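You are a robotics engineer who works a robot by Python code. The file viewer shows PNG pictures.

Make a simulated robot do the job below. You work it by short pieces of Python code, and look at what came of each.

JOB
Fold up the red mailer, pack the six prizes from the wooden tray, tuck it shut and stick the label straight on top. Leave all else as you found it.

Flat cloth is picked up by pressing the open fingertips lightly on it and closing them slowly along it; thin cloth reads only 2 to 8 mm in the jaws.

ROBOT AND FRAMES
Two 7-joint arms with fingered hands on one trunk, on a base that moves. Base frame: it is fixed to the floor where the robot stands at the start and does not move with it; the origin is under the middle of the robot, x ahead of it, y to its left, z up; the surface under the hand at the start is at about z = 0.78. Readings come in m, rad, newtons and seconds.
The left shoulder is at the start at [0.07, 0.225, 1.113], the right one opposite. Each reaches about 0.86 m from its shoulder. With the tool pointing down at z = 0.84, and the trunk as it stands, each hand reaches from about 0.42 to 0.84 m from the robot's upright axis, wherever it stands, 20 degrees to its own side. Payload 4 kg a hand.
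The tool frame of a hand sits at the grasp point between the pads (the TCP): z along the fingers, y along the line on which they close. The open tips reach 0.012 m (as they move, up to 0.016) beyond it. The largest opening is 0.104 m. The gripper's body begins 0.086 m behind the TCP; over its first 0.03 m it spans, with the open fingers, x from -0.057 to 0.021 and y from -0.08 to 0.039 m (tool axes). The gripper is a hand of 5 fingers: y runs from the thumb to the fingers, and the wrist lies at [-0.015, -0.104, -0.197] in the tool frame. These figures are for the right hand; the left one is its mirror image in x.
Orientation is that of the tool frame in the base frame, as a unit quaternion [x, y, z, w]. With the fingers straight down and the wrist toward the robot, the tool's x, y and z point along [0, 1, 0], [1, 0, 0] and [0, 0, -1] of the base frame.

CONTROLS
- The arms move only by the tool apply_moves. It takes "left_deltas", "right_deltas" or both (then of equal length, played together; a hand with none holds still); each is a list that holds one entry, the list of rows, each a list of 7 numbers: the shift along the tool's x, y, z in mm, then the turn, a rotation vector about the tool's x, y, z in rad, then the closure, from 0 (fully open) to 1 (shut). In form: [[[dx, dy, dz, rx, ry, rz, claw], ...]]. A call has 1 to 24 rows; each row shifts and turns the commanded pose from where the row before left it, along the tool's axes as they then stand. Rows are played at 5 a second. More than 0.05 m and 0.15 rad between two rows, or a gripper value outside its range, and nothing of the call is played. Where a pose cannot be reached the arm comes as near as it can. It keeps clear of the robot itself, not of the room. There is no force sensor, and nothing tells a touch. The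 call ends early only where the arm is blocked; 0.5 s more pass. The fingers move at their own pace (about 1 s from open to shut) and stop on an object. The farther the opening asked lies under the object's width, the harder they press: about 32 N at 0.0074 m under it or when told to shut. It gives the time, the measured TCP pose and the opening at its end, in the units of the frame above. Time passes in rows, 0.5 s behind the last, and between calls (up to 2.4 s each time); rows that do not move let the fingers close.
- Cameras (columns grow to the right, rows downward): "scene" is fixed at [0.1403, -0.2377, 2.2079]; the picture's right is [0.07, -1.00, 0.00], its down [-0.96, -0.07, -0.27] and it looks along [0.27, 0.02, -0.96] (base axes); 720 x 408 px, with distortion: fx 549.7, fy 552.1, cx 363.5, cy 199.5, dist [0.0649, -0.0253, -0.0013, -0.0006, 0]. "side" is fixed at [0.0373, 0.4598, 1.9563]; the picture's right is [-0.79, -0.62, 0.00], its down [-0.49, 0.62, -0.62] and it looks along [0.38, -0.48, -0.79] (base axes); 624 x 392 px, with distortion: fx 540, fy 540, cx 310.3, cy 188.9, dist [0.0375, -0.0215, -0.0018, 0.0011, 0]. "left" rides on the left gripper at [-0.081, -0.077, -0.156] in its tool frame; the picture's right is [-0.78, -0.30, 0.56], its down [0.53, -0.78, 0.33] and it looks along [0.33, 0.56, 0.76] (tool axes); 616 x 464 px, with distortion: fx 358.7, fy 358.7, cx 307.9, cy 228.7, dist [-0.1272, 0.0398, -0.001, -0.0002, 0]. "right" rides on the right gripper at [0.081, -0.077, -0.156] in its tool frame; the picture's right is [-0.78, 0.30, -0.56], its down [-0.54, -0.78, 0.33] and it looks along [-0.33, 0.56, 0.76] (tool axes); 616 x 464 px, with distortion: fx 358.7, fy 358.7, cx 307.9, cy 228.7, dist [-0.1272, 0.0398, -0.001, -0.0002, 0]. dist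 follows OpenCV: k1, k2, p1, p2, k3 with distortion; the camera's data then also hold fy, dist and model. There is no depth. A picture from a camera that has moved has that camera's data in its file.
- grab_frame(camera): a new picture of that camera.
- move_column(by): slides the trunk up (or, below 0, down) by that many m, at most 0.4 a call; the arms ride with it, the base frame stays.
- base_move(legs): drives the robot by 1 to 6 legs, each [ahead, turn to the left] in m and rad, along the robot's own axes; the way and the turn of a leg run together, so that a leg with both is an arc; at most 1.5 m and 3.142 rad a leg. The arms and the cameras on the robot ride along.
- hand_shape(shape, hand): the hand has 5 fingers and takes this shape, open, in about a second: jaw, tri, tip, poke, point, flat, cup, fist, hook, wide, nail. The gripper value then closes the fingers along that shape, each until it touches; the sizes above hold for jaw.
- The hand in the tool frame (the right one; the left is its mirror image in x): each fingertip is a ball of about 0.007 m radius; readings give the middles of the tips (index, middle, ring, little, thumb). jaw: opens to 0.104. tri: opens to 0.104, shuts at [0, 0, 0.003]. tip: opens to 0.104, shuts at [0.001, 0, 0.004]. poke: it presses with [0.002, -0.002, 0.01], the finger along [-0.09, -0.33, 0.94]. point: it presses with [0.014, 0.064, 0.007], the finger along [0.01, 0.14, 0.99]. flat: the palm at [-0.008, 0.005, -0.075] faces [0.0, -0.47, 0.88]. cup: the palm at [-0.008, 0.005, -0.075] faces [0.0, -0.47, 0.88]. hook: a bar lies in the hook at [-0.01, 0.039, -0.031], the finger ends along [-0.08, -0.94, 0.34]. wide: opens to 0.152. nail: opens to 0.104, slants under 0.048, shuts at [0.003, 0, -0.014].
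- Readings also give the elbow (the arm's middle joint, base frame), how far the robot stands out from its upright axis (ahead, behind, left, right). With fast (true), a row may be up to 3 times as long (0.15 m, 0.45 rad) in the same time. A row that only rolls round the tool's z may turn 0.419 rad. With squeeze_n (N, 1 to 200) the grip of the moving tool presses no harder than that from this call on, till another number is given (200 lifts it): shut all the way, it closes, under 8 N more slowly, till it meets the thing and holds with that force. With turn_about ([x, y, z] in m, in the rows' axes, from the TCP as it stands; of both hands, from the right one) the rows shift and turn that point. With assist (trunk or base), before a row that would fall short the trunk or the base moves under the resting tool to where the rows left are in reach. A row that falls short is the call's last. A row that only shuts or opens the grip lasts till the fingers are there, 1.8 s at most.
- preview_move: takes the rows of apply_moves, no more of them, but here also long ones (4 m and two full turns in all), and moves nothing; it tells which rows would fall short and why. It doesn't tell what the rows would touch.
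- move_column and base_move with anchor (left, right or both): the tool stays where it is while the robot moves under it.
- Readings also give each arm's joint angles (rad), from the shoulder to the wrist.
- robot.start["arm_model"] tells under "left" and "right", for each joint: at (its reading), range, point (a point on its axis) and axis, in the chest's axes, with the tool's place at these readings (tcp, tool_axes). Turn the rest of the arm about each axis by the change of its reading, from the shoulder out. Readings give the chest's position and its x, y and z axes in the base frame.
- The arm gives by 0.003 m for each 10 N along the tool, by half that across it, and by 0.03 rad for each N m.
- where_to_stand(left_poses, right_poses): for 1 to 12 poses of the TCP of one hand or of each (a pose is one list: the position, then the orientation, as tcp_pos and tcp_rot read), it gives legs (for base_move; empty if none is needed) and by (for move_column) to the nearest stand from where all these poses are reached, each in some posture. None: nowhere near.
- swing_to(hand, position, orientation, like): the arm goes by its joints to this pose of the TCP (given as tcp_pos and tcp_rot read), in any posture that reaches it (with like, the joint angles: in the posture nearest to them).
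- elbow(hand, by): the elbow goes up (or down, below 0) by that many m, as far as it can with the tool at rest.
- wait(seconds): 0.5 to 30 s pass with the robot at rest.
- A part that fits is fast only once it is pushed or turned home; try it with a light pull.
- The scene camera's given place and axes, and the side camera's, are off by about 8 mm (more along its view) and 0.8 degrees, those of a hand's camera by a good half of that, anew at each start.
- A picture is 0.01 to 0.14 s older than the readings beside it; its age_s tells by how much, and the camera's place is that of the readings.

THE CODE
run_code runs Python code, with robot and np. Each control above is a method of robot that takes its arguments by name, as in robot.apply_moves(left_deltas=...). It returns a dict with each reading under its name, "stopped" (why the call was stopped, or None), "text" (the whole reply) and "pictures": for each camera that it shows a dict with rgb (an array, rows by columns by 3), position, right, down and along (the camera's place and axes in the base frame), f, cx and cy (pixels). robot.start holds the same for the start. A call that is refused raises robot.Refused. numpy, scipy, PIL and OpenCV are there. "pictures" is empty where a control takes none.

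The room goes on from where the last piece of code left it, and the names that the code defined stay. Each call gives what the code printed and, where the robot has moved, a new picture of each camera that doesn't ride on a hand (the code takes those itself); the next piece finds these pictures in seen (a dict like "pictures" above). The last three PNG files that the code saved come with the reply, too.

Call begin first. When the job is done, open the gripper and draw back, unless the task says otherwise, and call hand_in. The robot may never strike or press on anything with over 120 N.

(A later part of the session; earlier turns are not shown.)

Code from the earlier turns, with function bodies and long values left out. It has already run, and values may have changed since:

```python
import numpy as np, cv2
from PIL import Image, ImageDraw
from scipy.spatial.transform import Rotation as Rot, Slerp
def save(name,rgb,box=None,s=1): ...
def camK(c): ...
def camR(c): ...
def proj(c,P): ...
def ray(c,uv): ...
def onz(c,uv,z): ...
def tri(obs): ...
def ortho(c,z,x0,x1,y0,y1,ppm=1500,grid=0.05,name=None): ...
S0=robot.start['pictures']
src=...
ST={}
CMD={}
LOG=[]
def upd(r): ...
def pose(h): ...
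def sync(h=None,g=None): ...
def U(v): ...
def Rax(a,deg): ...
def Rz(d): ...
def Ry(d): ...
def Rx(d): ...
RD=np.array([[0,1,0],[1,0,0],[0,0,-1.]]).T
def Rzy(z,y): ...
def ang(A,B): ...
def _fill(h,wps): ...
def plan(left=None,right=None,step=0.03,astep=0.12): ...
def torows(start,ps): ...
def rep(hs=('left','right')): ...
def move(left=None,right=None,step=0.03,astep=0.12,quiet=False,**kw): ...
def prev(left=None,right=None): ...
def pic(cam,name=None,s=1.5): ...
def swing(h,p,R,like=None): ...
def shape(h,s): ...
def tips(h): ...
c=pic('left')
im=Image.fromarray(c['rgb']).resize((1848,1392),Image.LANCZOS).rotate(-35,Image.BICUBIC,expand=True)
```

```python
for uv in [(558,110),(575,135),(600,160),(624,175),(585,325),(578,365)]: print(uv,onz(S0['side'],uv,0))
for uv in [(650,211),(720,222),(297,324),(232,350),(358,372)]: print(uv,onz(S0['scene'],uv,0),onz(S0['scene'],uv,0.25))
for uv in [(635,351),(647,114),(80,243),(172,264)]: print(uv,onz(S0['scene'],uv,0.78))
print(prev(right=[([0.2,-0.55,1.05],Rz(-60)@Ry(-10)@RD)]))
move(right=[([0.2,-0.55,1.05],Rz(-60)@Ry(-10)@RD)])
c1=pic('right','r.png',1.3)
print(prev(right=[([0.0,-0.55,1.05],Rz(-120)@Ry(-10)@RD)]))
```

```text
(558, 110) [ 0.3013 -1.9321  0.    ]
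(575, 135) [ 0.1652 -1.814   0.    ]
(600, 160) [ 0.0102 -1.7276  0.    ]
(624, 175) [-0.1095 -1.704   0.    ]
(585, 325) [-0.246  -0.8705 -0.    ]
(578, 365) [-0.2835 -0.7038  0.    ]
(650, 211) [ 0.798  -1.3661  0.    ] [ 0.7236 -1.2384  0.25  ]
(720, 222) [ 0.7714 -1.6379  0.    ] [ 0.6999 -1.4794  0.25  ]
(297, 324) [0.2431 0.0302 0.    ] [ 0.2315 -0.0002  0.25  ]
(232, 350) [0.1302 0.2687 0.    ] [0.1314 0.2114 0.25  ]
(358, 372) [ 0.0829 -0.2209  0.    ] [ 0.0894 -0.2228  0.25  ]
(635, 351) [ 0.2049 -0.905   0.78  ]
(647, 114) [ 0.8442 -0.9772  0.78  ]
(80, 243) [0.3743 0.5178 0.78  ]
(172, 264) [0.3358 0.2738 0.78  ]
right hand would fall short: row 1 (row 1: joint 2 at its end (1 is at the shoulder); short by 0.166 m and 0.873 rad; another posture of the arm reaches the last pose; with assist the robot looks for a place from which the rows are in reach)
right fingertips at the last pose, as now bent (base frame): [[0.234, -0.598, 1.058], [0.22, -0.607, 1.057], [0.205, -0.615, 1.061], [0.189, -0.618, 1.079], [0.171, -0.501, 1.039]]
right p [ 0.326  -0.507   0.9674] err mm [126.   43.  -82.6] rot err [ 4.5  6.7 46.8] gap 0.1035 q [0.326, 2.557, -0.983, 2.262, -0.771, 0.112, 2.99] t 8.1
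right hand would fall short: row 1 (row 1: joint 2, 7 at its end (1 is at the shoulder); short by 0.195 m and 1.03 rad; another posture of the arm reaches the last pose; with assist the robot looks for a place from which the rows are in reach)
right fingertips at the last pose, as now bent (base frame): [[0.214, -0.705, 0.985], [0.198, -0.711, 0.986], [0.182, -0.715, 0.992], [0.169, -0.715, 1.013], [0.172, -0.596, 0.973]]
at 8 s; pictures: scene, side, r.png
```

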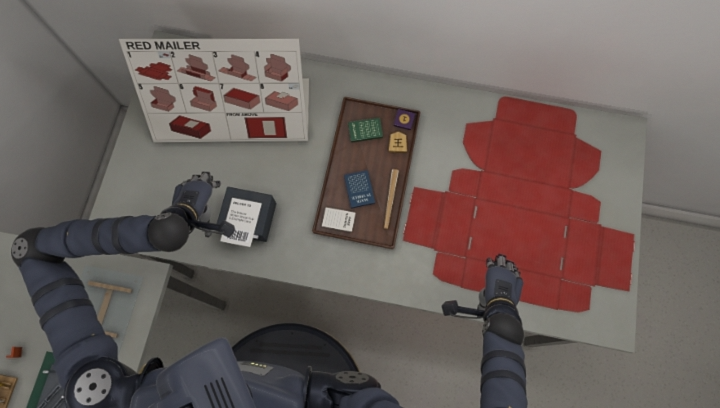

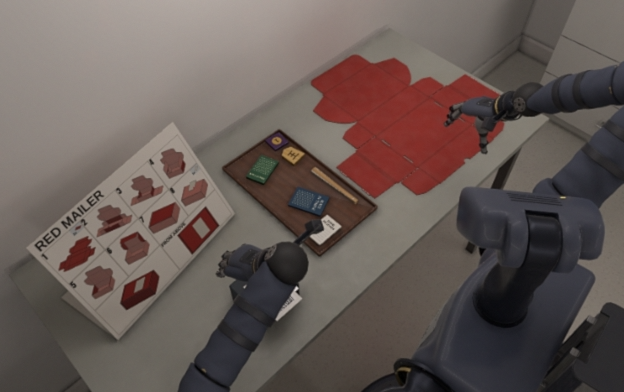

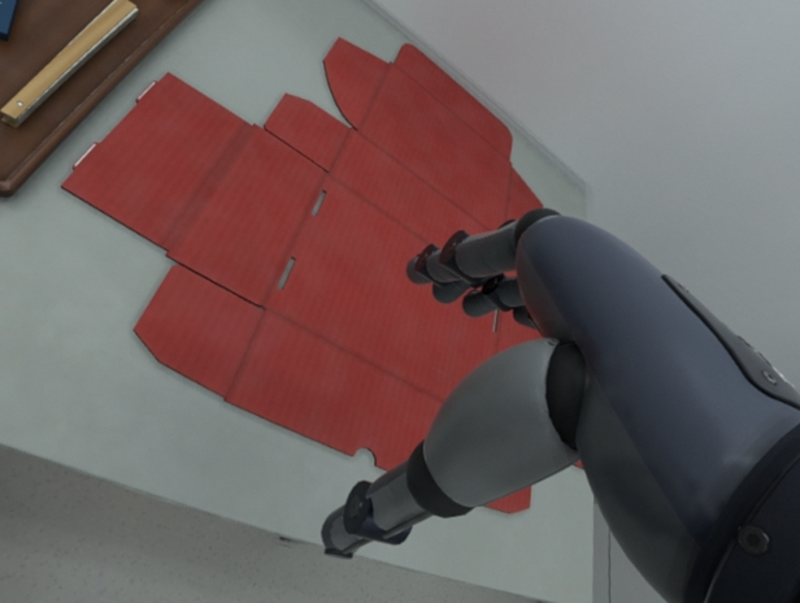

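```python
print(LOG[-1])
src = r'''
AM=robot.start['arm_model']
def fk(h,q,full=False):
    m=AM[h];T=np.eye(4);pts=[];axs=[]
    for i in range(7):
        a=U(m['axis'][i]);p=np.array(m['point'][i])
        pts.append(T[:3,:3]@p+T[:3,3]);axs.append(T[:3,:3]@a)
        Q=Rot.from_rotvec(a*(q[i]-m['at'][i])).as_matrix();M=np.eye(4);M[:3,:3]=Q;M[:3,3]=p-Q@p;T=T@M
    p=T[:3,:3]@np.array(m['tcp'])+T[:3,3];R=T[:3,:3]@Rot.from_matrix(np.array(m['tool_axes']).T).as_matrix()
    return (p,R,np.array(pts),np.array(axs)) if full else (p,R)
def chest(): return np.array(ST['chest position']),np.array(ST['chest axes']).T
def ik(h,p,R,q0,ch=None,it=80,qref=None):
    cp,cR=ch or chest();p=cR.T@(np.array(p)-cp);R=cR.T@R
    rg=np.array(AM[h]['range']);q=np.clip(np.array(q0,float),rg[:,0]+.02,rg[:,1]-.02);mid=rg.mean(1);hw=(rg[:,1]-rg[:,0])/2
    for k in range(it):
        a,A,pts,axs=fk(h,q,True)
        e=np.r_[p-a,0.3*Rot.from_matrix(R@A.T).as_rotvec()]
        J=np.vstack([np.cross(axs,a-pts).T,0.3*axs.T])
        Ji=J.T@np.linalg.inv(J@J.T+1e-4*np.eye(6))
        g=-((q-mid)/hw)**5*0.4 if qref is None else -(q-qref)*0.2
        dq=Ji@e+((np.eye(7)-Ji@J)@g if k<it-12 else 0)
        n=np.abs(dq).max()
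        if n>0.3:dq*=0.3/n
        q=np.clip(q+dq,rg[:,0]+.01,rg[:,1]-.01)
        if n<1e-4:break
    a,A,pts,axs=fk(h,q,True)
    err=np.linalg.norm(p-a)+0.3*ang(A,R)
    return q,err,np.minimum(q-rg[:,0],rg[:,1]-q).min(),pts@cR.T+cp
def iks(h,p,R,ch=None,n=10):
    rg=np.array(AM[h]['range']);out=[];rs=np.random.RandomState(0)
    for i in range(n):
        q0=ST[h+'_joint angles'] if i==0 else rg[:,0]+(rg[:,1]-rg[:,0])*(0.2+0.6*rs.rand(7))
        q,e,m,pts=ik(h,p,R,q0,ch)
        if e<0.002 and all(np.abs(q-o[0]).max()>0.5 for o in out): out.append((q,m,pts))
    return sorted(out,key=lambda o:-o[1])
'''
open('lib3.py','w').write(src);exec(src)
for h in('left','right'):
    p,R=fk(h,ST[h+'_joint angles']);cp,cR=chest();print(cR@p+cp,pose(h)[0],ang(cR@R,pose(h)[1]))
for o in iks('right',[0.42,-0.3,1.02],RD): print(o[0],o[1],o[2][3])
print(fk('right',np.zeros(7),True))
```

```text
clock: 8.1
left_tcp_pos: [0.4647, 0.1229, 0.9787]
left_tcp_rot: [0.707, 0.708, 0.002, 0.002]
left_finger_gap: 0.1036
left_shape: jaw
left_fingertips: [[-0.0063, 0.0581, 0.0032], [0.0108, 0.0587, 0.0038], [0.0286, 0.0597, 0.0002], [0.0433, 0.057, -0.0193], [0.0003, -0.0598, 0.0015]]
left_joint angles: [1.37, 0.714, -1.112, 2.267, 0.99, -1.827, 1.33]
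left_elbow: [0.3305, 0.4294, 1.072]
right_tcp_pos: [0.326, -0.507, 0.9674]
right_tcp_rot: [0.783, 0.622, 0.009, 0.017]
right_finger_gap: 0.1035
right_shape: jaw
right_fingertips: [[0.0058, 0.0577, 0.0022], [-0.0116, 0.0589, 0.0044], [-0.028, 0.0593, 0.0001], [-0.0432, 0.0565, -0.0189], [0.0003, -0.0589, 0.0027]]
right_joint angles: [0.326, 2.557, -0.983, 2.262, -0.771, 0.112, 2.99]
right_elbow: [-0.0044, -0.4238, 1.3693]
right hand out of reach, approached as far as the arm can: row 3 (row 3: joint 2, 7 at its end (1 is at the shoulder); short by 0.023 m and 0.122 rad)
right joints allow a turn about the tool's z of: [0.0, -2.269]
trunk travel left (down, up): [-0.608, 0.332]
robot x, y, heading: [0.0032, 0.0021, 0.004]
stands out: [0.539, 0.27, 0.502, 0.572]
chest position: [-0.0003, -0.0009, 1.1136]
chest axes: [[1.0, 0.0, -0.0003], [0.0, 1.0, -0.0002], [0.0003, 0.0002, 1.0]]
[0.4627 0.1225 0.9803] [0.4647 0.1229 0.9787] 0.004107421423000493
[ 0.3242 -0.5077  0.9671] [ 0.326  -0.507   0.9674] 0.0026114970901681264
[ 1.6812  1.4308 -1.266   2.3593 -1.7821  1.463  -2.2126] 0.15393751844362003 [ 0.1333 -0.5498  1.127 ]
[-0.0806  1.8991  0.3542  2.3595  1.4621 -1.1183  0.987 ] 0.15380187328302952 [ 0.0973 -0.5358  1.2249]
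[ 1.5072  1.4201 -1.0811  2.3595  1.3498 -1.4909  0.9232] 0.15375612608008682 [ 0.1369 -0.5493  1.119 ]
(array([ 0.0347, -0.21  , -0.8604]), array([[-0.0003,  0.7989, -0.6015],
       [ 1.    ,  0.0001, -0.0003],
       [-0.0002, -0.6015, -0.7989]]), array([[ 0.0698, -0.1548,  0.0001],
       [ 0.0698, -0.2248,  0.0001],
       [ 0.0699, -0.2248, -0.0989],
       [ 0.0899, -0.2248, -0.3299],
       [ 0.0699, -0.2248, -0.4291],
       [ 0.07  , -0.2249, -0.64  ],
       [ 0.07  , -0.2249, -0.695 ]]), array([[ 0.    , -1.    ,  0.0002],
       [-1.    ,  0.    , -0.0003],
       [ 0.0003, -0.0002, -1.    ],
       [ 0.    , -1.    ,  0.0002],
       [ 0.0004, -0.0002, -1.    ],
       [ 0.0002, -1.    ,  0.0002],
       [ 0.0004, -0.0002, -1.    ]]))
at 8 s; pictures: none, as the robot has not moved
```

```python
src=open('lib2.py').read().replace("if r['stopped']:\n            print('STOPPED',r['stopped']);print(r['text']);rep(list(P));return False",
"""bad=[l for l in r['text'].split('\\n') if ('reach' in l or 'short' in l or 'block' in l or 'back' in l)]
        if r['stopped'] or bad:
            print('STOPPED',r['stopped'],bad);rep(list(P))
            for h in P: sync(h)
            return False""").replace("ST={}; CMD={}; LOG=[]","")
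open('lib2.py','w').write(src);exec(src)
sync('right')
save('a.png',seen['side']['rgb'],(424,170,624,392),4)
r=upd(robot.move_column(by=0.15));sync()
for o in iks('right',[0.15,-0.62,1.15],Rz(-110)@RD): print(o[0],o[1],o[2][3])
for o in iks('right',[0.40,-0.45,1.10],Rz(0)@RD): print(o[0],o[1],o[2][3])
```

```text
[ 1.6795  0.1742  1.2979  2.2164 -1.4871 -1.1432 -0.5512] 0.2969065273715614 [ 0.3892 -0.3001  1.3005]
[ 1.045   2.4229 -1.1026  2.2164  1.3131 -1.5723  1.8265] 0.1427633042120795 [-0.1301 -0.4548  1.3869]
[ 0.9825  2.4474 -1.0918  2.2163 -1.804   1.5179 -1.3016] 0.11827971908994916 [-0.1264 -0.4488  1.4024]
[-0.4192  1.1537  0.8386  2.179   1.2574 -1.4733  0.2802] 0.33427030019099746 [ 0.0333 -0.5318  1.145 ]
[ 0.7565  1.9843 -0.8456  2.1792 -1.5994  0.7568 -2.7267] 0.2752660342554183 [-0.002  -0.5323  1.3559]
[ 2.1164 -0.1658  1.8749  2.1783 -1.3022 -1.3682 -2.055 ] 0.23558193980581071 [ 0.354  -0.1883  1.4258]
[-0.0274  2.5556 -0.6673  2.1792  0.4272  0.1119  1.8607] 0.009999999999999787 [ 0.0931 -0.4169  1.5278]
at 10 s; pictures: scene, side, a.png
```

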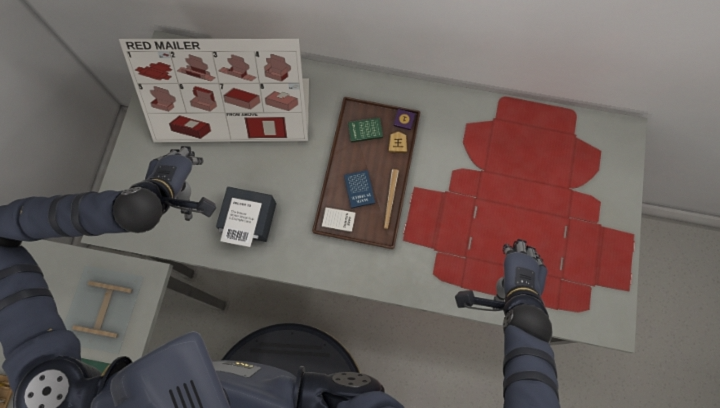

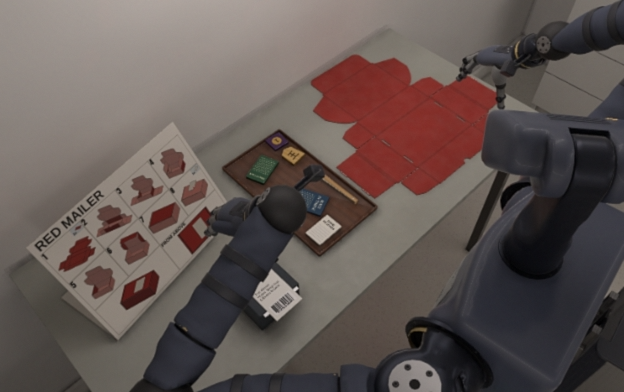

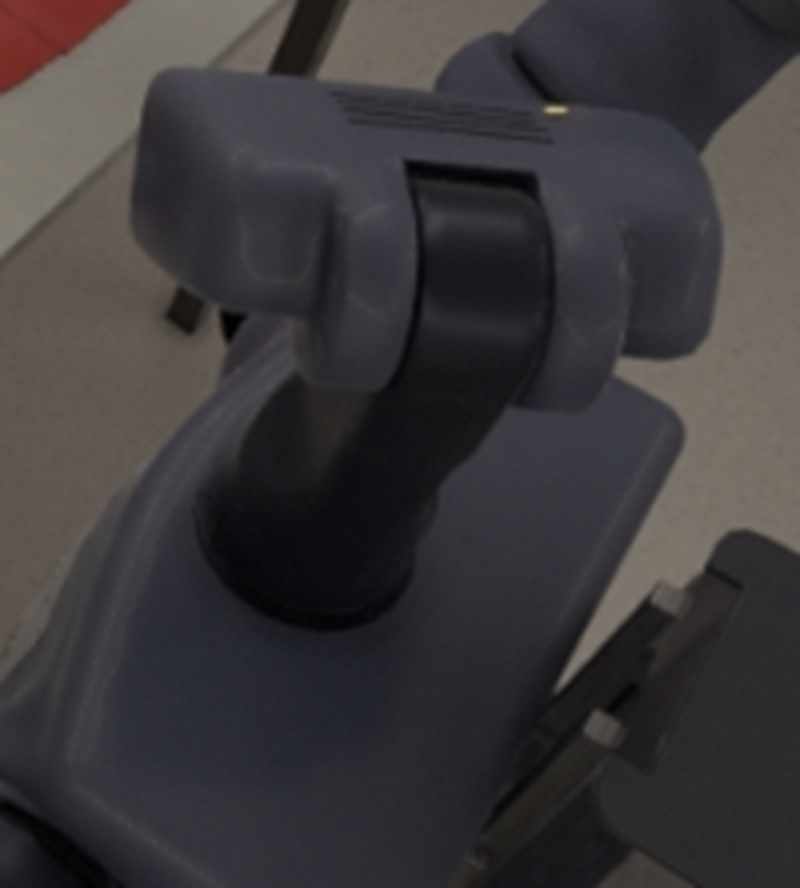

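```python
print(onz(seen['side'],(470,248),0), onz(seen['scene'],(140,355),0.78))
swing('right',[0.45,-0.40,1.15],RD,like=[1.2,1.0,-1.1,2.2,1.0,-1.5,1.1])
t=prev(right=[([0.35,-0.55,1.15],Rz(-50)@Ry(-10)@RD),([0.15,-0.65,1.15],Rz(-95)@Ry(-20)@RD)]);print(t)
if 'every row' in t:
    move(right=[([0.35,-0.55,1.15],Rz(-50)@Ry(-10)@RD),([0.15,-0.65,1.15],Rz(-95)@Ry(-20)@RD)],step=0.05,astep=0.15-1e-3)
    pic('right','r.png',1)
```

```text
[ 0.2577 -0.9096  0.    ] [0.108  0.3129 0.78  ]
right p [ 0.4496 -0.4007  1.1495] err mm [-0.4 -0.7 -0.5] rot err [-0.2 -0.2  0. ] gap 0.1037 q [0.995, 1.614, -0.719, 2.133, 1.401, -1.237, 0.567] t 14.1
every row is in reach
right fingertips at the last pose, as now bent (base frame): [[0.151, -0.706, 1.167], [0.134, -0.706, 1.166], [0.117, -0.703, 1.17], [0.103, -0.693, 1.187], [0.155, -0.595, 1.128]]
right p [ 0.149  -0.6486  1.1504] err mm [-1.   1.4  0.4] rot err [ 0.1 -0.   0.1] gap 0.1037 q [1.117, 2.478, -1.306, 2.393, 0.792, -1.435, 1.81] t 17.1
at 17 s; pictures: scene, side, r.png
```

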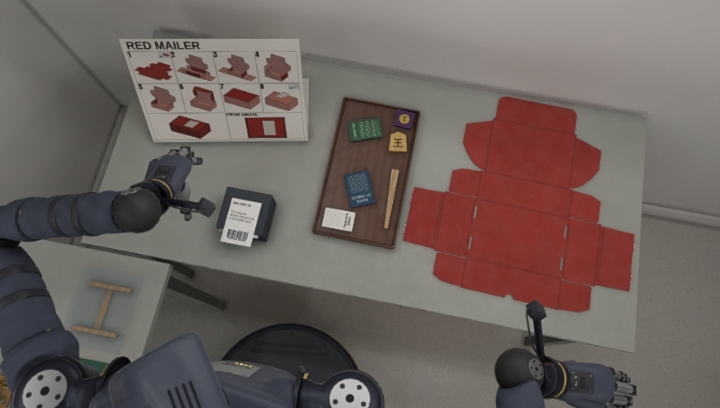

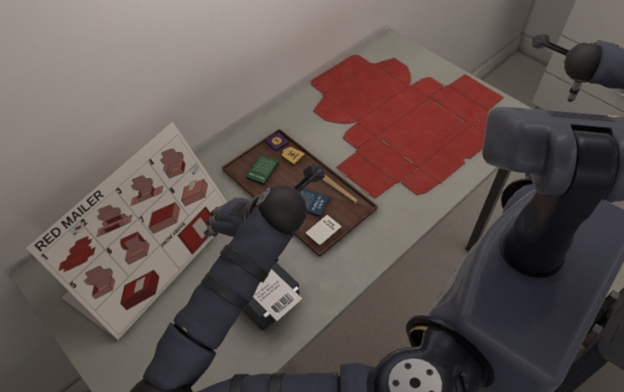

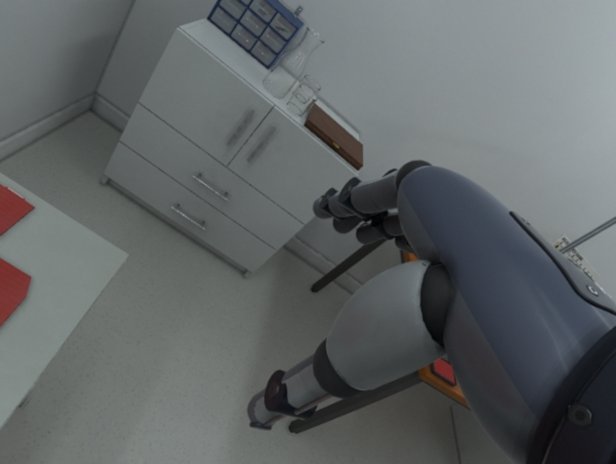

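```python
c=pic('right')
for uv in [(293,428),(314,290),(247,277),(104,183)]: print(uv,onz(c,uv,0))
for uv in [(420,372),(466,407),(403,255)]: print(uv,onz(c,uv,0.78))
CAL=[('scene',seen['scene']),('side',seen['side'])]
S1=dict(seen)
t=prev(right=[([0.12,-0.70,1.15],Rz(-125)@Ry(-5)@RD)]);print(t)
if 'every row' in t:
    move(right=[([0.12,-0.70,1.15],Rz(-125)@Ry(-5)@RD)])
    c=pic('right','r.png',1)
```

```text
(293, 428) [-0.6786 -1.0576  0.    ]
(314, 290) [-0.7799 -1.8481  0.    ]
(247, 277) [-0.349  -1.7049  0.    ]
(104, 183) [ 0.4385 -1.8095  0.    ]
(420, 372) [-0.497  -0.9525  0.78  ]
(466, 407) [-0.6799 -0.9066  0.78  ]
(403, 255) [-0.5421 -1.3919  0.78  ]
every row is in reach
right fingertips at the last pose, as now bent (base frame): [[0.092, -0.751, 1.152], [0.077, -0.742, 1.151], [0.064, -0.732, 1.155], [0.053, -0.721, 1.174], [0.154, -0.652, 1.143]]
right p [ 0.1212 -0.7007  1.1492] err mm [ 1.2 -0.7 -0.8] rot err [ 0.1 -0.2  0.2] gap 0.1037 q [1.096, 2.307, -1.196, 1.957, 1.171, -1.689, 1.869] t 18.7
at 19 s; pictures: scene, side, r.png
```

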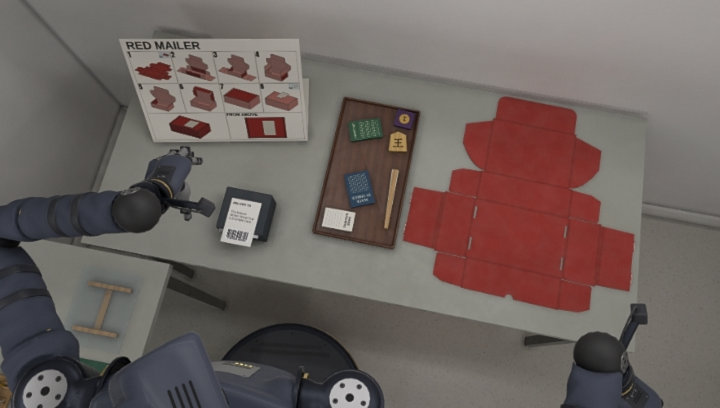

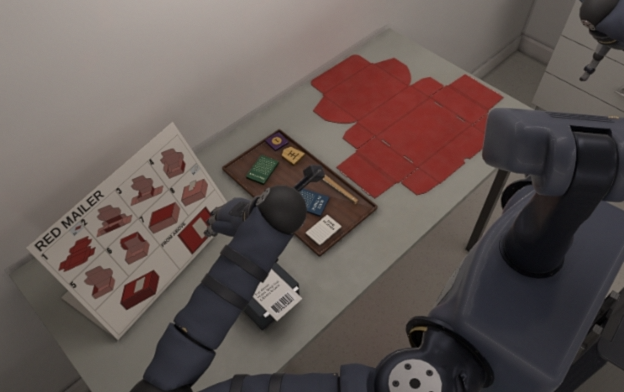

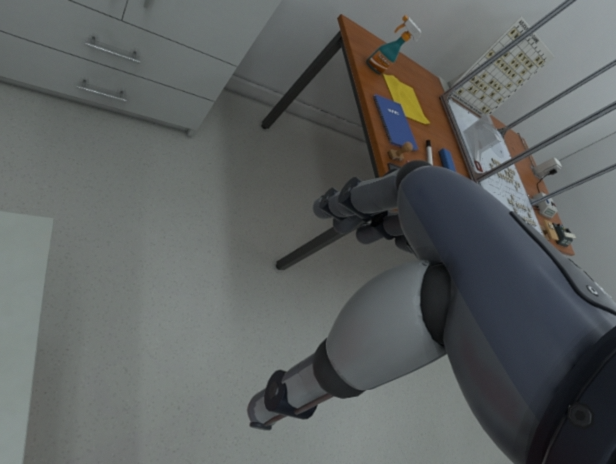

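```python
move(right=[([0.35,-0.55,1.15],Rz(-50)@Ry(-10)@RD),([0.47,-0.2,1.13],RD)],step=0.05,astep=0.149)
r=upd(robot.base_move(legs=[[0,np.radians(-45)],[0.12,np.radians(-58)]]));print(r['stopped'],ST['robot x, y, heading'],ST['stands out'])
r=upd(robot.base_move(legs=[[0.44,0]]));print(r['stopped'],ST['robot x, y, heading'])
sync()
```

```text
right p [ 0.4698 -0.1998  1.1332] err mm [-0.2  0.2  3.2] rot err [-0.2 -0.   0. ] gap 0.1037 q [1.196, 0.923, -0.892, 2.288, 1.012, -1.761, 1.105] t 23.3
None [0.0306, -0.113, -1.779] [0.545, 0.27, 0.504, 0.553]
None [-0.0527, -0.5341, -1.767]
at 31 s; pictures: scene, side
```

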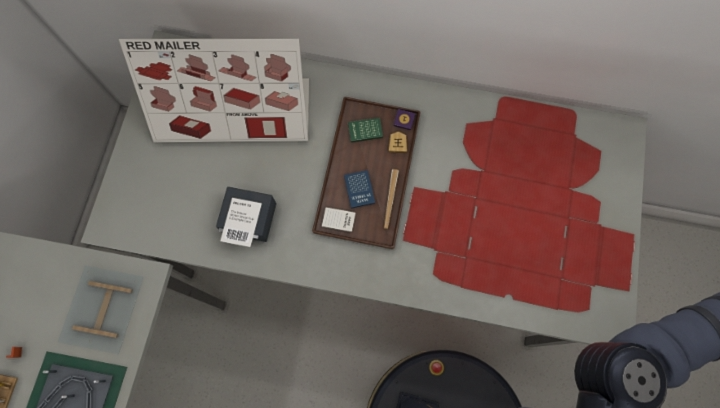

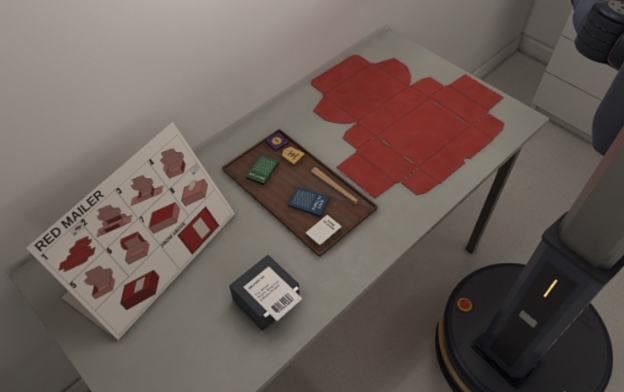

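```python
SCLEAN=dict(seen)
r=upd(robot.base_move(legs=[[0,-0.14+1.767]]));print(r['stopped'],ST['robot x, y, heading'],ST['stands out'])
sync();rep()
cL=pic('left','l.png',1.5);cR=pic('right','r.png',1.5)
```

```text
None [-0.0554, -0.5335, -0.115] [0.546, 0.27, 0.503, 0.554]
left p [ 0.4185 -0.4669  1.1301] err mm [0. 0. 0.] rot err [0. 0. 0.] gap 0.1036 q [1.374, 0.721, -1.122, 2.265, 0.998, -1.81, 1.325] t 36.0
right p [ 0.3881 -0.7866  1.133 ] err mm [0. 0. 0.] rot err [0. 0. 0.] gap 0.1037 q [1.192, 0.923, -0.89, 2.288, 1.011, -1.761, 1.105] t 36.0
at 36 s; pictures: scene, side, l.png, r.png
```

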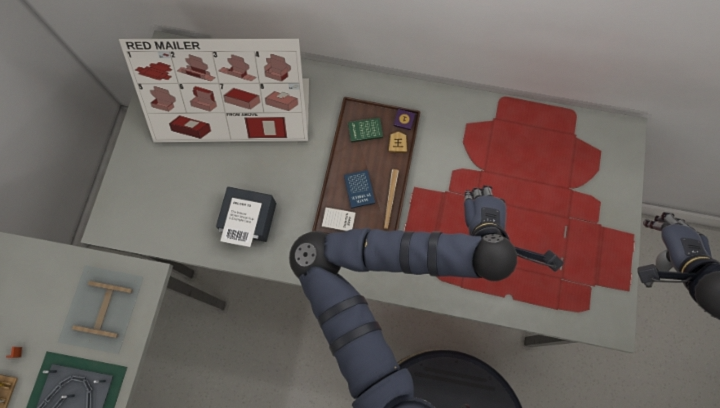

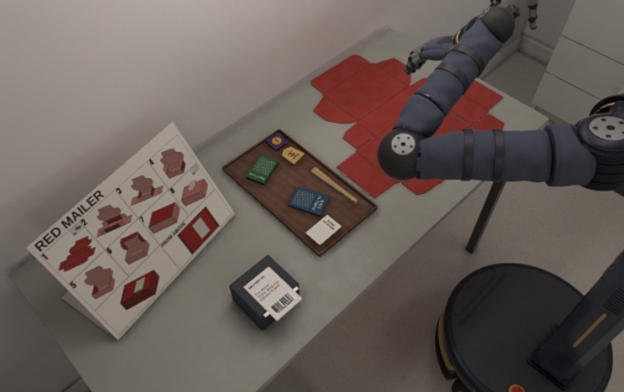

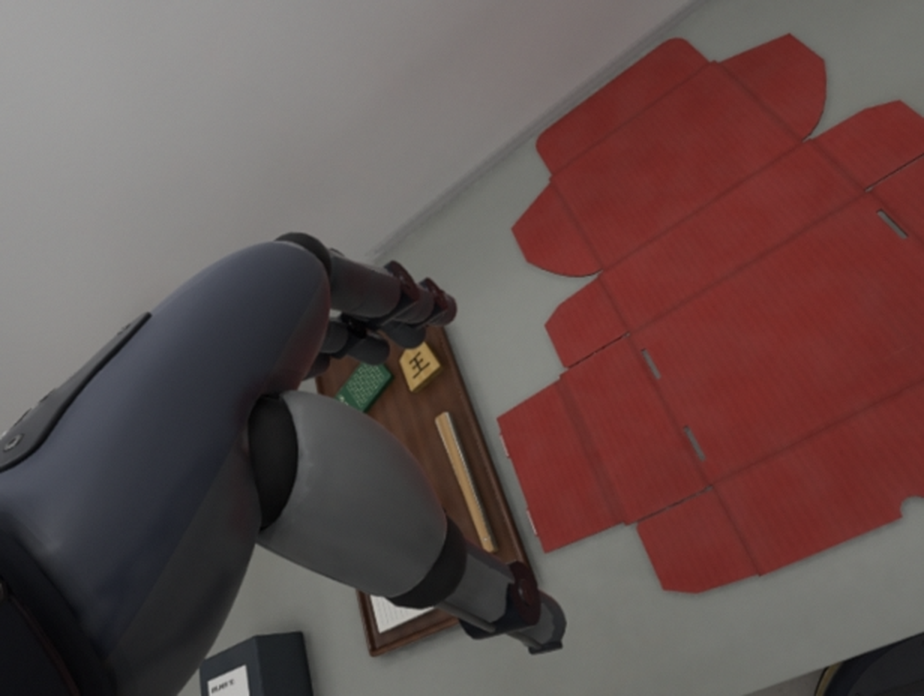

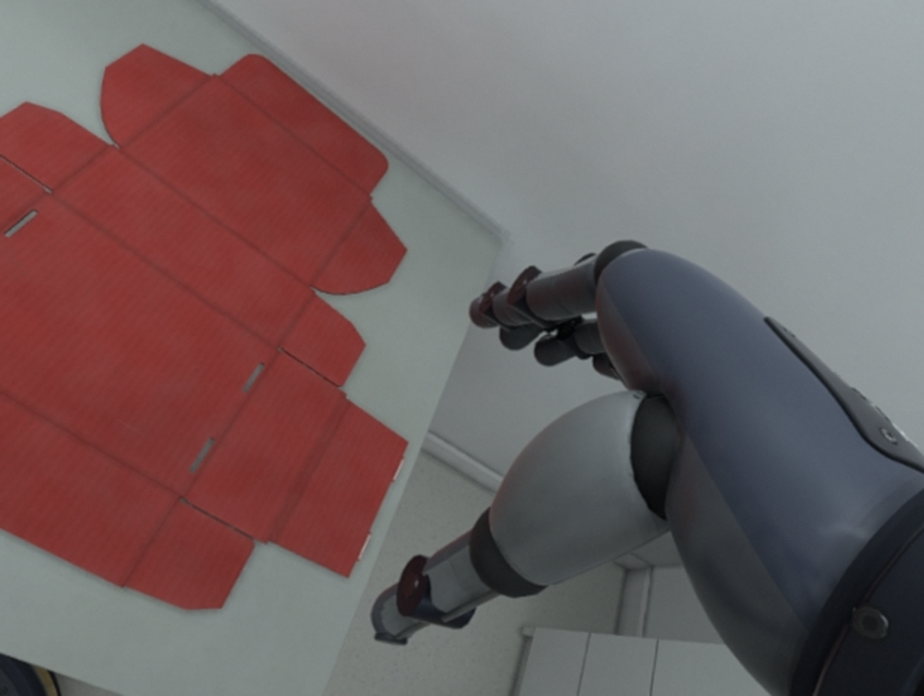

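```python
VIEWS=[]
def snap(h):
    c=pic(h);p,R=pose(h);VIEWS.append((h,c,p,R));return c
snap('left');snap('right')
H0=Rz(-7)
seq=[(([0.47,-0.40,1.0],H0@Rz(-10)@RD),([0.42,-0.80,1.0],H0@Rz(10)@RD)),
     (([0.45,-0.42,0.95],H0@Rz(-40)@Ry(-5)@RD),([0.38,-0.82,0.95],H0@Rz(40)@Ry(-5)@RD)),
     (([0.60,-0.36,1.0],H0@Rz(-30)@Ry(5)@RD),([0.55,-0.85,1.0],H0@Rz(30)@Ry(5)@RD)),
     (([0.42,-0.26,0.97],H0@Rz(0)@RD),([0.40,-0.62,0.97],H0@Rz(0)@RD)),
     (([0.44,-0.15,1.02],H0@Rz(0)@RD),([0.50,-0.45,1.02],H0@Rz(20)@RD)),
     (([0.40,-0.55,0.97],H0@Rz(-10)@RD),([0.34,-0.93,0.97],H0@Rz(0)@RD))]
for l,r_ in seq:
    t=prev(left=[l],right=[r_])
    if 'short' in t: print(t);continue
    move(left=[l,l,l,l],right=[r_,r_,r_,r_],quiet=True)
    upd(robot.wait(seconds=0.5));snap('left');snap('right')
rep()
ims=[v[1]['rgb'] for v in VIEWS]
W=np.vstack([np.hstack(ims[i:i+4]) for i in range(2,len(ims)-3,4)]);save('a.png',W,None,0.6)
ortho(SCLEAN['scene'],0.78,0.2,0.92,-0.97,-0.05,1500,name='b.png')
```

```text
left p [ 0.4007 -0.5496  0.9704] err mm [0.7 0.4 0.4] rot err [ 0.3  0.1 -0.2] gap 0.1036 q [1.075, 0.545, -1.398, 2.159, 0.538, -1.571, 1.312] t 55.3
right p [ 0.3387 -0.9302  0.9711] err mm [-1.3 -0.2  1.1] rot err [ 0.2 -0.1 -0.1] gap 0.1037 q [0.724, 1.515, -1.066, 2.255, 0.763, -0.913, 1.018] t 55.3
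at 55 s; pictures: scene, side, a.png, b.png
```

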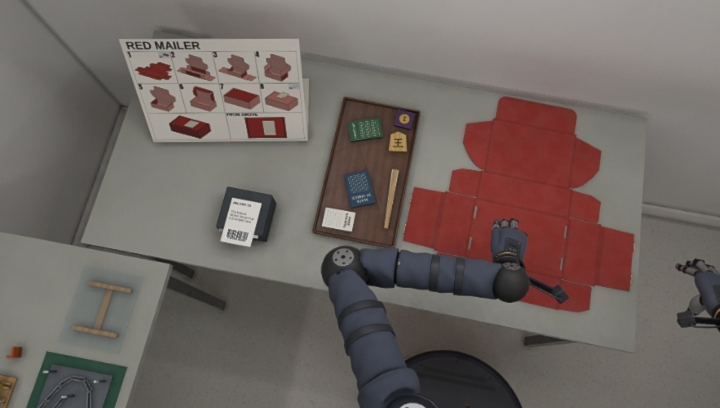

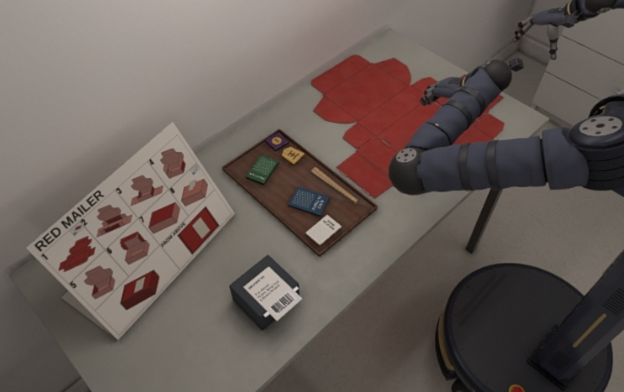

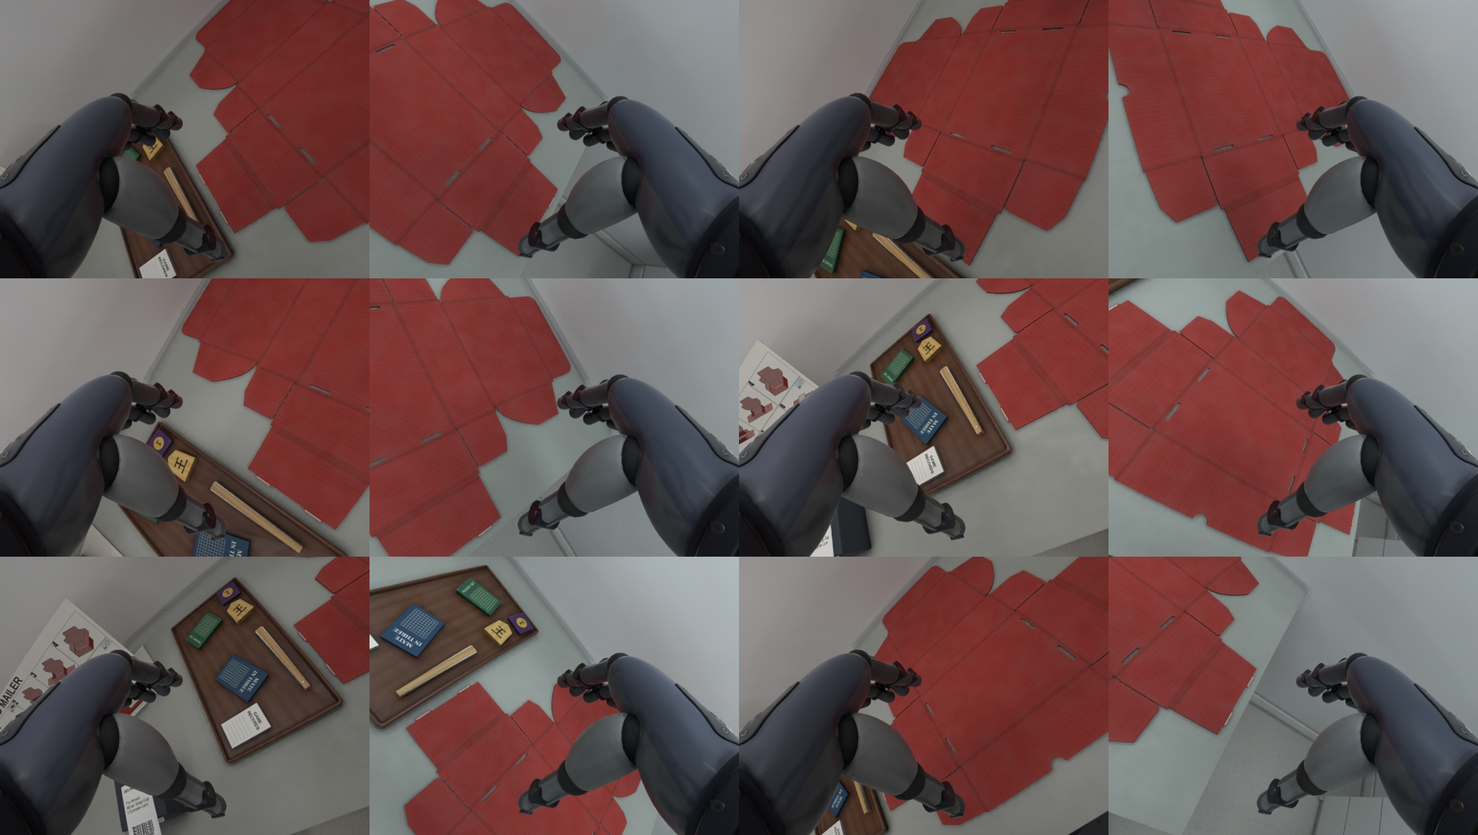

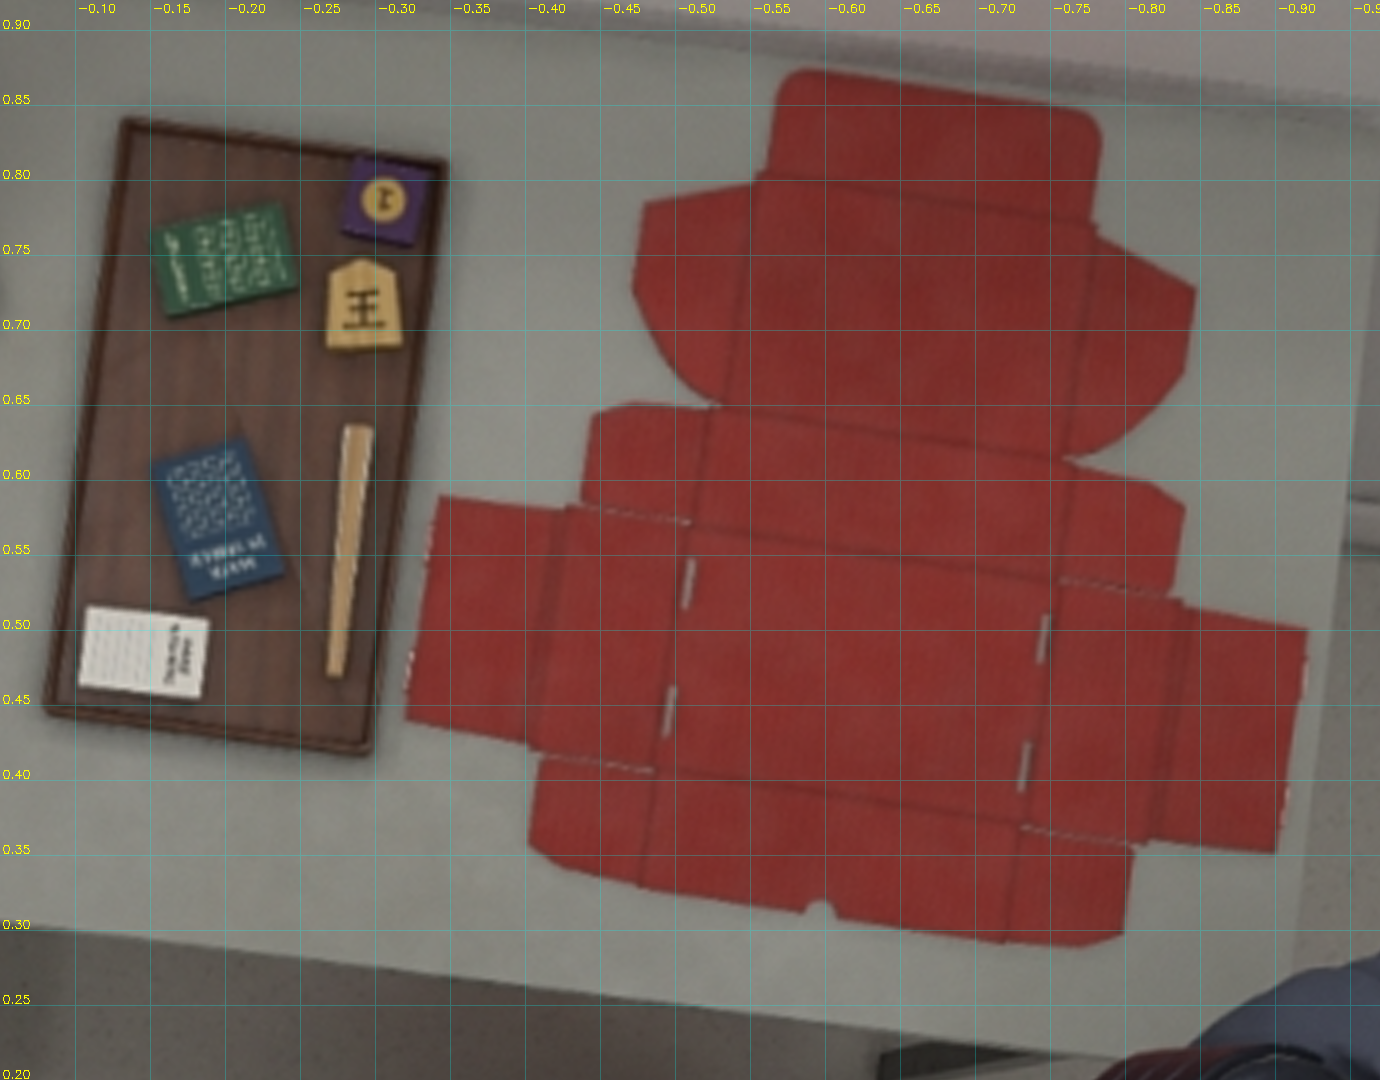

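```python
from scipy.optimize import least_squares
F={'inL_b':(439,495),'inL_f':(406,719),'inR_b':(1308,629),'inR_f':(1276,853),'slotLb':(688,583),'slotLf':(669,712),'slotRb':(1043,639),'slotRf':(1025,767),
'notch':(821,903),'dustL':(645,203),'dustR':(1196,289),'tuckL':(785,76),'tuckR':(1096,120),'lidLf':(762,177),'lidRf':(1095,229),'lidLb':(715,405),'lidRb':(1070,461),
'earBL':(594,414),'earBR':(1185,506),'earFL':(529,845),'earFR':(1123,935),'cutBL':(580,505),'cutBR':(1175,596),'cutFL':(539,755),'cutFR':(1134,847)}
F={k:np.array([0.92-v[1]/1500,-0.05-v[0]/1500,0.78]) for k,v in F.items()}
def handmask(h):
    ims=np.array([v[1]['rgb'] for v in VIEWS if v[0]==h]).astype(float)
    red=(ims[...,0]-ims[...,1]).max(0); sd=ims.mean(-1).std(0)
    m=np.zeros((464,616),np.uint8)
    poly=np.array([(0,280),(90,205),(185,150),(215,155),(280,178),(310,195),(308,220),(260,250),(215,258),(270,295),(305,345),(360,370),(382,410),(378,440),(345,440),(300,428),(240,405),(175,365),(125,464),(0,464)])
    if h=='right': poly[:,0]=616-poly[:,0]
    cv2.fillPoly(m,[poly],1);return m
HM={h:handmask(h) for h in('left','right')}
def redness(rgb):
    a=rgb.astype(np.float32);return np.clip(((a[...,0]-(a[...,1]+a[...,2])/2))/60,0,1.5)
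CORR={k:np.zeros(6) for k in('left','right','scene','side')}
def fix(c,name,x=None):
    x=CORR[name] if x is None else x
    Rm=camR(c).T;d=dict(c);d['position']=np.array(c['position'])+Rm@x[:3];Rn=Rm@Rot.from_rotvec(x[3:]).as_matrix()
    d['right'],d['down'],d['along']=Rn[:,0],Rn[:,1],Rn[:,2];return d
ALL=[(v[0],v[1]) for v in VIEWS]+[('scene',SCLEAN['scene']),('side',SCLEAN['side'])]
RED=[redness(c['rgb']) for n,c in ALL]
def patch(i,P,half,res=0.0005):
    n,c=ALL[i];c=fix(c,n);g=np.arange(-half,half+1)*res
    X,Y=np.meshgrid(g,g,indexing='ij');uv=proj(c,np.stack([P[0]+X,P[1]+Y,np.full_like(X,P[2])],-1)).astype(np.float32)
    H,W_=RED[i].shape
    if uv.min()<1 or uv[...,0].max()>W_-2 or uv[...,1].max()>H-2: return None
    if n in HM and HM[n][uv[...,1].astype(int),uv[...,0].astype(int)].any(): return None
    return cv2.remap(RED[i],uv[...,0],uv[...,1],cv2.INTER_LINEAR)
def sub(m):
    i,j=np.unravel_index(m.argmax(),m.shape)
    if i in(0,m.shape[0]-1) or j in (0,m.shape[1]-1): return None
    f=lambda a,b,c:(a-c)/(2*(a-2*b+c))
    return np.array([i+f(*m[i-1:i+2,j]),j+f(*m[i,j-1:j+2])]),m.max()
names=list(F)
def run(srch,refmode):
    obs=[]
    for k in names:
        hw=40 if 'slot' in k else 26
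        if refmode=='scene': T=patch(len(ALL)-2,F[k],hw)
        else:
            ps=[patch(i,F[k],hw) for i in range(len(ALL)-2)];T=np.mean([p for p in ps if p is not None],0)
        for i in range(len(ALL)):
            p=patch(i,F[k],hw+srch)
            if p is None: continue
            s=sub(cv2.matchTemplate(p,T.astype(np.float32),cv2.TM_CCOEFF_NORMED))
            if s is None or s[1]<0.7: continue
            d=(s[0]-srch)*0.0005;n,c=ALL[i]
            obs.append((i,names.index(k),proj(fix(c,n),F[k]+[d[0],d[1],0])))
    cams=list(CORR)
    def res(x):
        C={n:x[6*j:6*j+6] for j,n in enumerate(cams)};P=x[24:].reshape(-1,3);r=[]
        for i,(n,c) in enumerate(ALL):
            o=[o for o in obs if o[0]==i]
            if o: r.append(((proj(fix(c,n,C[n]),P[[a[1] for a in o]])-np.array([a[2] for a in o]))*(2 if n in('scene','side') else 1)).ravel())
        for n in cams:
            s=1 if n in('scene','side') else 0.55
            r.append(C[n]/np.r_[[0.006*s]*3,[0.009*s]*3]*0.7)
        r.append((P[:,2]-P[:,2].mean())/0.005)
        return np.concatenate(r)
    x0=np.r_[np.concatenate([CORR[n] for n in cams]),np.array([F[k] for k in names]).ravel()]
    s=least_squares(res,x0,loss='soft_l1',x_scale=0.01)
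    for j,n in enumerate(cams): CORR[n]=s.x[6*j:6*j+6]
    for j,k in enumerate(names): F[k]=s.x[24+3*j:27+3*j]
    print(len(obs),'rms',np.sqrt(np.mean(s.fun[:2*len(obs)]**2)),np.median(np.abs(s.fun[:2*len(obs)])))
run(50,'scene');run(14,'scene');run(8,'mean')
print(CORR)
for k in names: print(k,F[k])
```

```text
124 rms 1.7483816670711902 0.348467412877568
154 rms 0.4062080317450151 0.2772297102677612
181 rms 0.40341241442401843 0.25791333927728033
{'left': array([-0.002 , -0.0011,  0.0051, -0.006 ,  0.003 ,  0.0115]), 'right': array([ 0.0017,  0.002 , -0.0003, -0.0011,  0.0073,  0.0008]), 'scene': array([0.0043, 0.0008, 0.0058, 0.014 , 0.0067, 0.0082]), 'side': array([-0.0017, -0.0021, -0.0011,  0.0106, -0.0128, -0.0028])}
inL_b [ 0.609  -0.3564  0.7853]
inL_f [ 0.4591 -0.333   0.7847]
inR_b [ 0.5136 -0.9321  0.786 ]
inR_f [ 0.366  -0.909   0.7844]
slotLb [ 0.5489 -0.5206  0.7846]
slotLf [ 0.4626 -0.5066  0.7847]
slotRb [ 0.5095 -0.7571  0.7849]
slotRf [ 0.4244 -0.7431  0.7849]
notch [ 0.3339 -0.6079  0.7824]
dustL [ 0.8031 -0.4953  0.7857]
dustR [ 0.7427 -0.8614  0.7852]
tuckL [ 0.8874 -0.5897  0.7858]
tuckR [ 0.8548 -0.7966  0.7861]
lidLf [ 0.8201 -0.5734  0.7852]
lidRf [ 0.7867 -0.7921  0.7834]
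lidLb [ 0.6682 -0.5387  0.7849]
lidRb [ 0.6287 -0.779   0.7845]
earBL [ 0.6625 -0.4596  0.7853]
earBR [ 0.5973 -0.852   0.7848]
earFL [ 0.3764 -0.4127  0.7841]
earFR [ 0.3127 -0.806   0.7854]
cutBL [ 0.6019 -0.4487  0.7848]
cutBR [ 0.5362 -0.8454  0.7856]
cutFL [ 0.4352 -0.419   0.785 ]
cutFR [ 0.3706 -0.8147  0.7848]
at 55 s; pictures: none, as the robot has not moved
```

```python
src=r'''
def pic(cam,name=None,s=1.0,box=None):
    r=upd(robot.grab_frame(camera=cam));c=fix(r['pictures'][cam],cam)
    if name: save(name,c['rgb'],box,s)
    return c
class Fr:
    def __init__(s,o,yaw): s.o=np.array(o,float);s.yaw=yaw;s.R=Rz(yaw)
    def __call__(s,*p):
        p=np.array(p[0] if len(p)==1 else p,float);return s.o+p@s.R.T
    def inv(s,P): return (np.array(P)-s.o)@s.R
def orthoF(c,M,w,u0,u1,v0,v1,ppm=2000,grid=0.02,name=None,raw=False):
    us=u1-np.arange(int((u1-u0)*ppm))/ppm; vs=v1-np.arange(int((v1-v0)*ppm))/ppm
    X,Y=np.meshgrid(us,vs,indexing='ij')
    uv=proj(c,M(np.stack([X,Y,np.full_like(X,w)],-1))).astype(np.float32)
    o=cv2.remap(c['rgb'],uv[...,0],uv[...,1],cv2.INTER_CUBIC)
    if raw: return o,uv
    o=gridon(o,u0,u1,v0,v1,ppm,grid)
    if name: Image.fromarray(o).save(name)
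    return o
def gridon(o,u0,u1,v0,v1,ppm,grid):
    o=o.copy();g=o.copy()
    for x in np.arange(np.ceil(u0/grid)*grid,u1,grid):
        r=int(round((u1-x)*ppm));cv2.line(g,(0,r),(o.shape[1],r),(0,255,255),1)
    for y in np.arange(np.ceil(v0/grid)*grid,v1,grid):
        r=int(round((v1-y)*ppm));cv2.line(g,(r,0),(r,o.shape[0]),(0,255,255),1)
    o=cv2.addWeighted(o,0.85,g,0.15,0)
    for x in np.arange(np.ceil(u0/grid)*grid,u1,grid):
        r=int(round((u1-x)*ppm));cv2.putText(o,'%d'%round(x*1000),(2,r-2),0,0.35,(255,255,0),1)
    for y in np.arange(np.ceil(v0/grid)*grid,v1,grid):
        r=int(round((v1-y)*ppm));cv2.putText(o,'%d'%round(y*1000),(r+2,12),0,0.35,(255,255,0),1)
    return o
'''
open('lib4.py','w').write(src);exec(src)
sl=np.array([F[k] for k in('slotLb','slotLf','slotRb','slotRf')]);d=F['inL_b']+F['inL_f']-F['inR_b']-F['inR_f']
M=Fr(np.r_[sl.mean(0)[:2],0.782],np.degrees(np.arctan2(-d[0],d[1])));print(M.o,M.yaw)
for k in names: print(k,np.round(M.inv(F[k])*1000,1),end='; ')
acc=0;ws=0
for n,c in ALL[:-2]:
    c=fix(c,n);o,uv=orthoF(c,M,0.003,-0.25,0.43,-0.34,0.34,2000,raw=True)
    w=cv2.remap(cv2.blur((1-HM[n]).astype(np.float32),(9,9))**8,uv[...,0],uv[...,1],cv2.INTER_LINEAR)
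    gx=np.gradient(uv,axis=0);gy=np.gradient(uv,axis=1);a=np.abs(gx[...,0]*gy[...,1]-gx[...,1]*gy[...,0]).clip(0,2)
    w=w*a**3*(uv[...,0]>3)*(uv[...,0]<612)*(uv[...,1]>3)*(uv[...,1]<460);acc=acc+o*w[...,None];ws=ws+w
mos=(acc/(ws[...,None]+1e-12)*1.4).clip(0,255).astype(np.uint8)
Image.fromarray(gridon(mos,-0.25,0.43,-0.34,0.34,2000,0.02)).save('a.png')
```

```text
[ 0.4864 -0.6319  0.782 ] -9.293891468600929
inL_b [ 76.5 291.7   3.3]; inL_f [-75.2 290.6   2.7]; inR_b [  75.4 -291.9    4. ]; inR_f [ -74.  -292.9    2.4]; slotLb [ 43.8 119.9   2.6]; slotLf [-43.7 119.8   2.7]; slotRb [  43.1 -119.9    2.9]; slotRf [ -43.2 -119.8    2.9]; notch [-154.3   -1.     0.4]; dustL [290.5 186.    3.7]; dustR [ 290.1 -185.1    3.2]; tuckL [389.  106.4   3.8]; tuckR [ 390.2 -103.1    4.1]; lidLf [320.  111.6   3.2]; lidRf [ 322.2 -109.7    1.4]; lidLb [164.4 121.3   2.9]; lidRb [ 164.2 -122.2    2.5]; earBL [146.  198.5   3.3]; earBR [ 145.  -199.3    2.8]; earFL [-143.9  198.5    2.1]; earFR [-143.3 -199.9    3.4]; cutBL [ 84.4 199.4   2.8]; cutBR [  83.7 -202.7    3.6]; cutFL [-84.8 201.8   3. ]; cutFR [ -84.7 -199.2    2.8];
at 55 s; pictures: a.png
```

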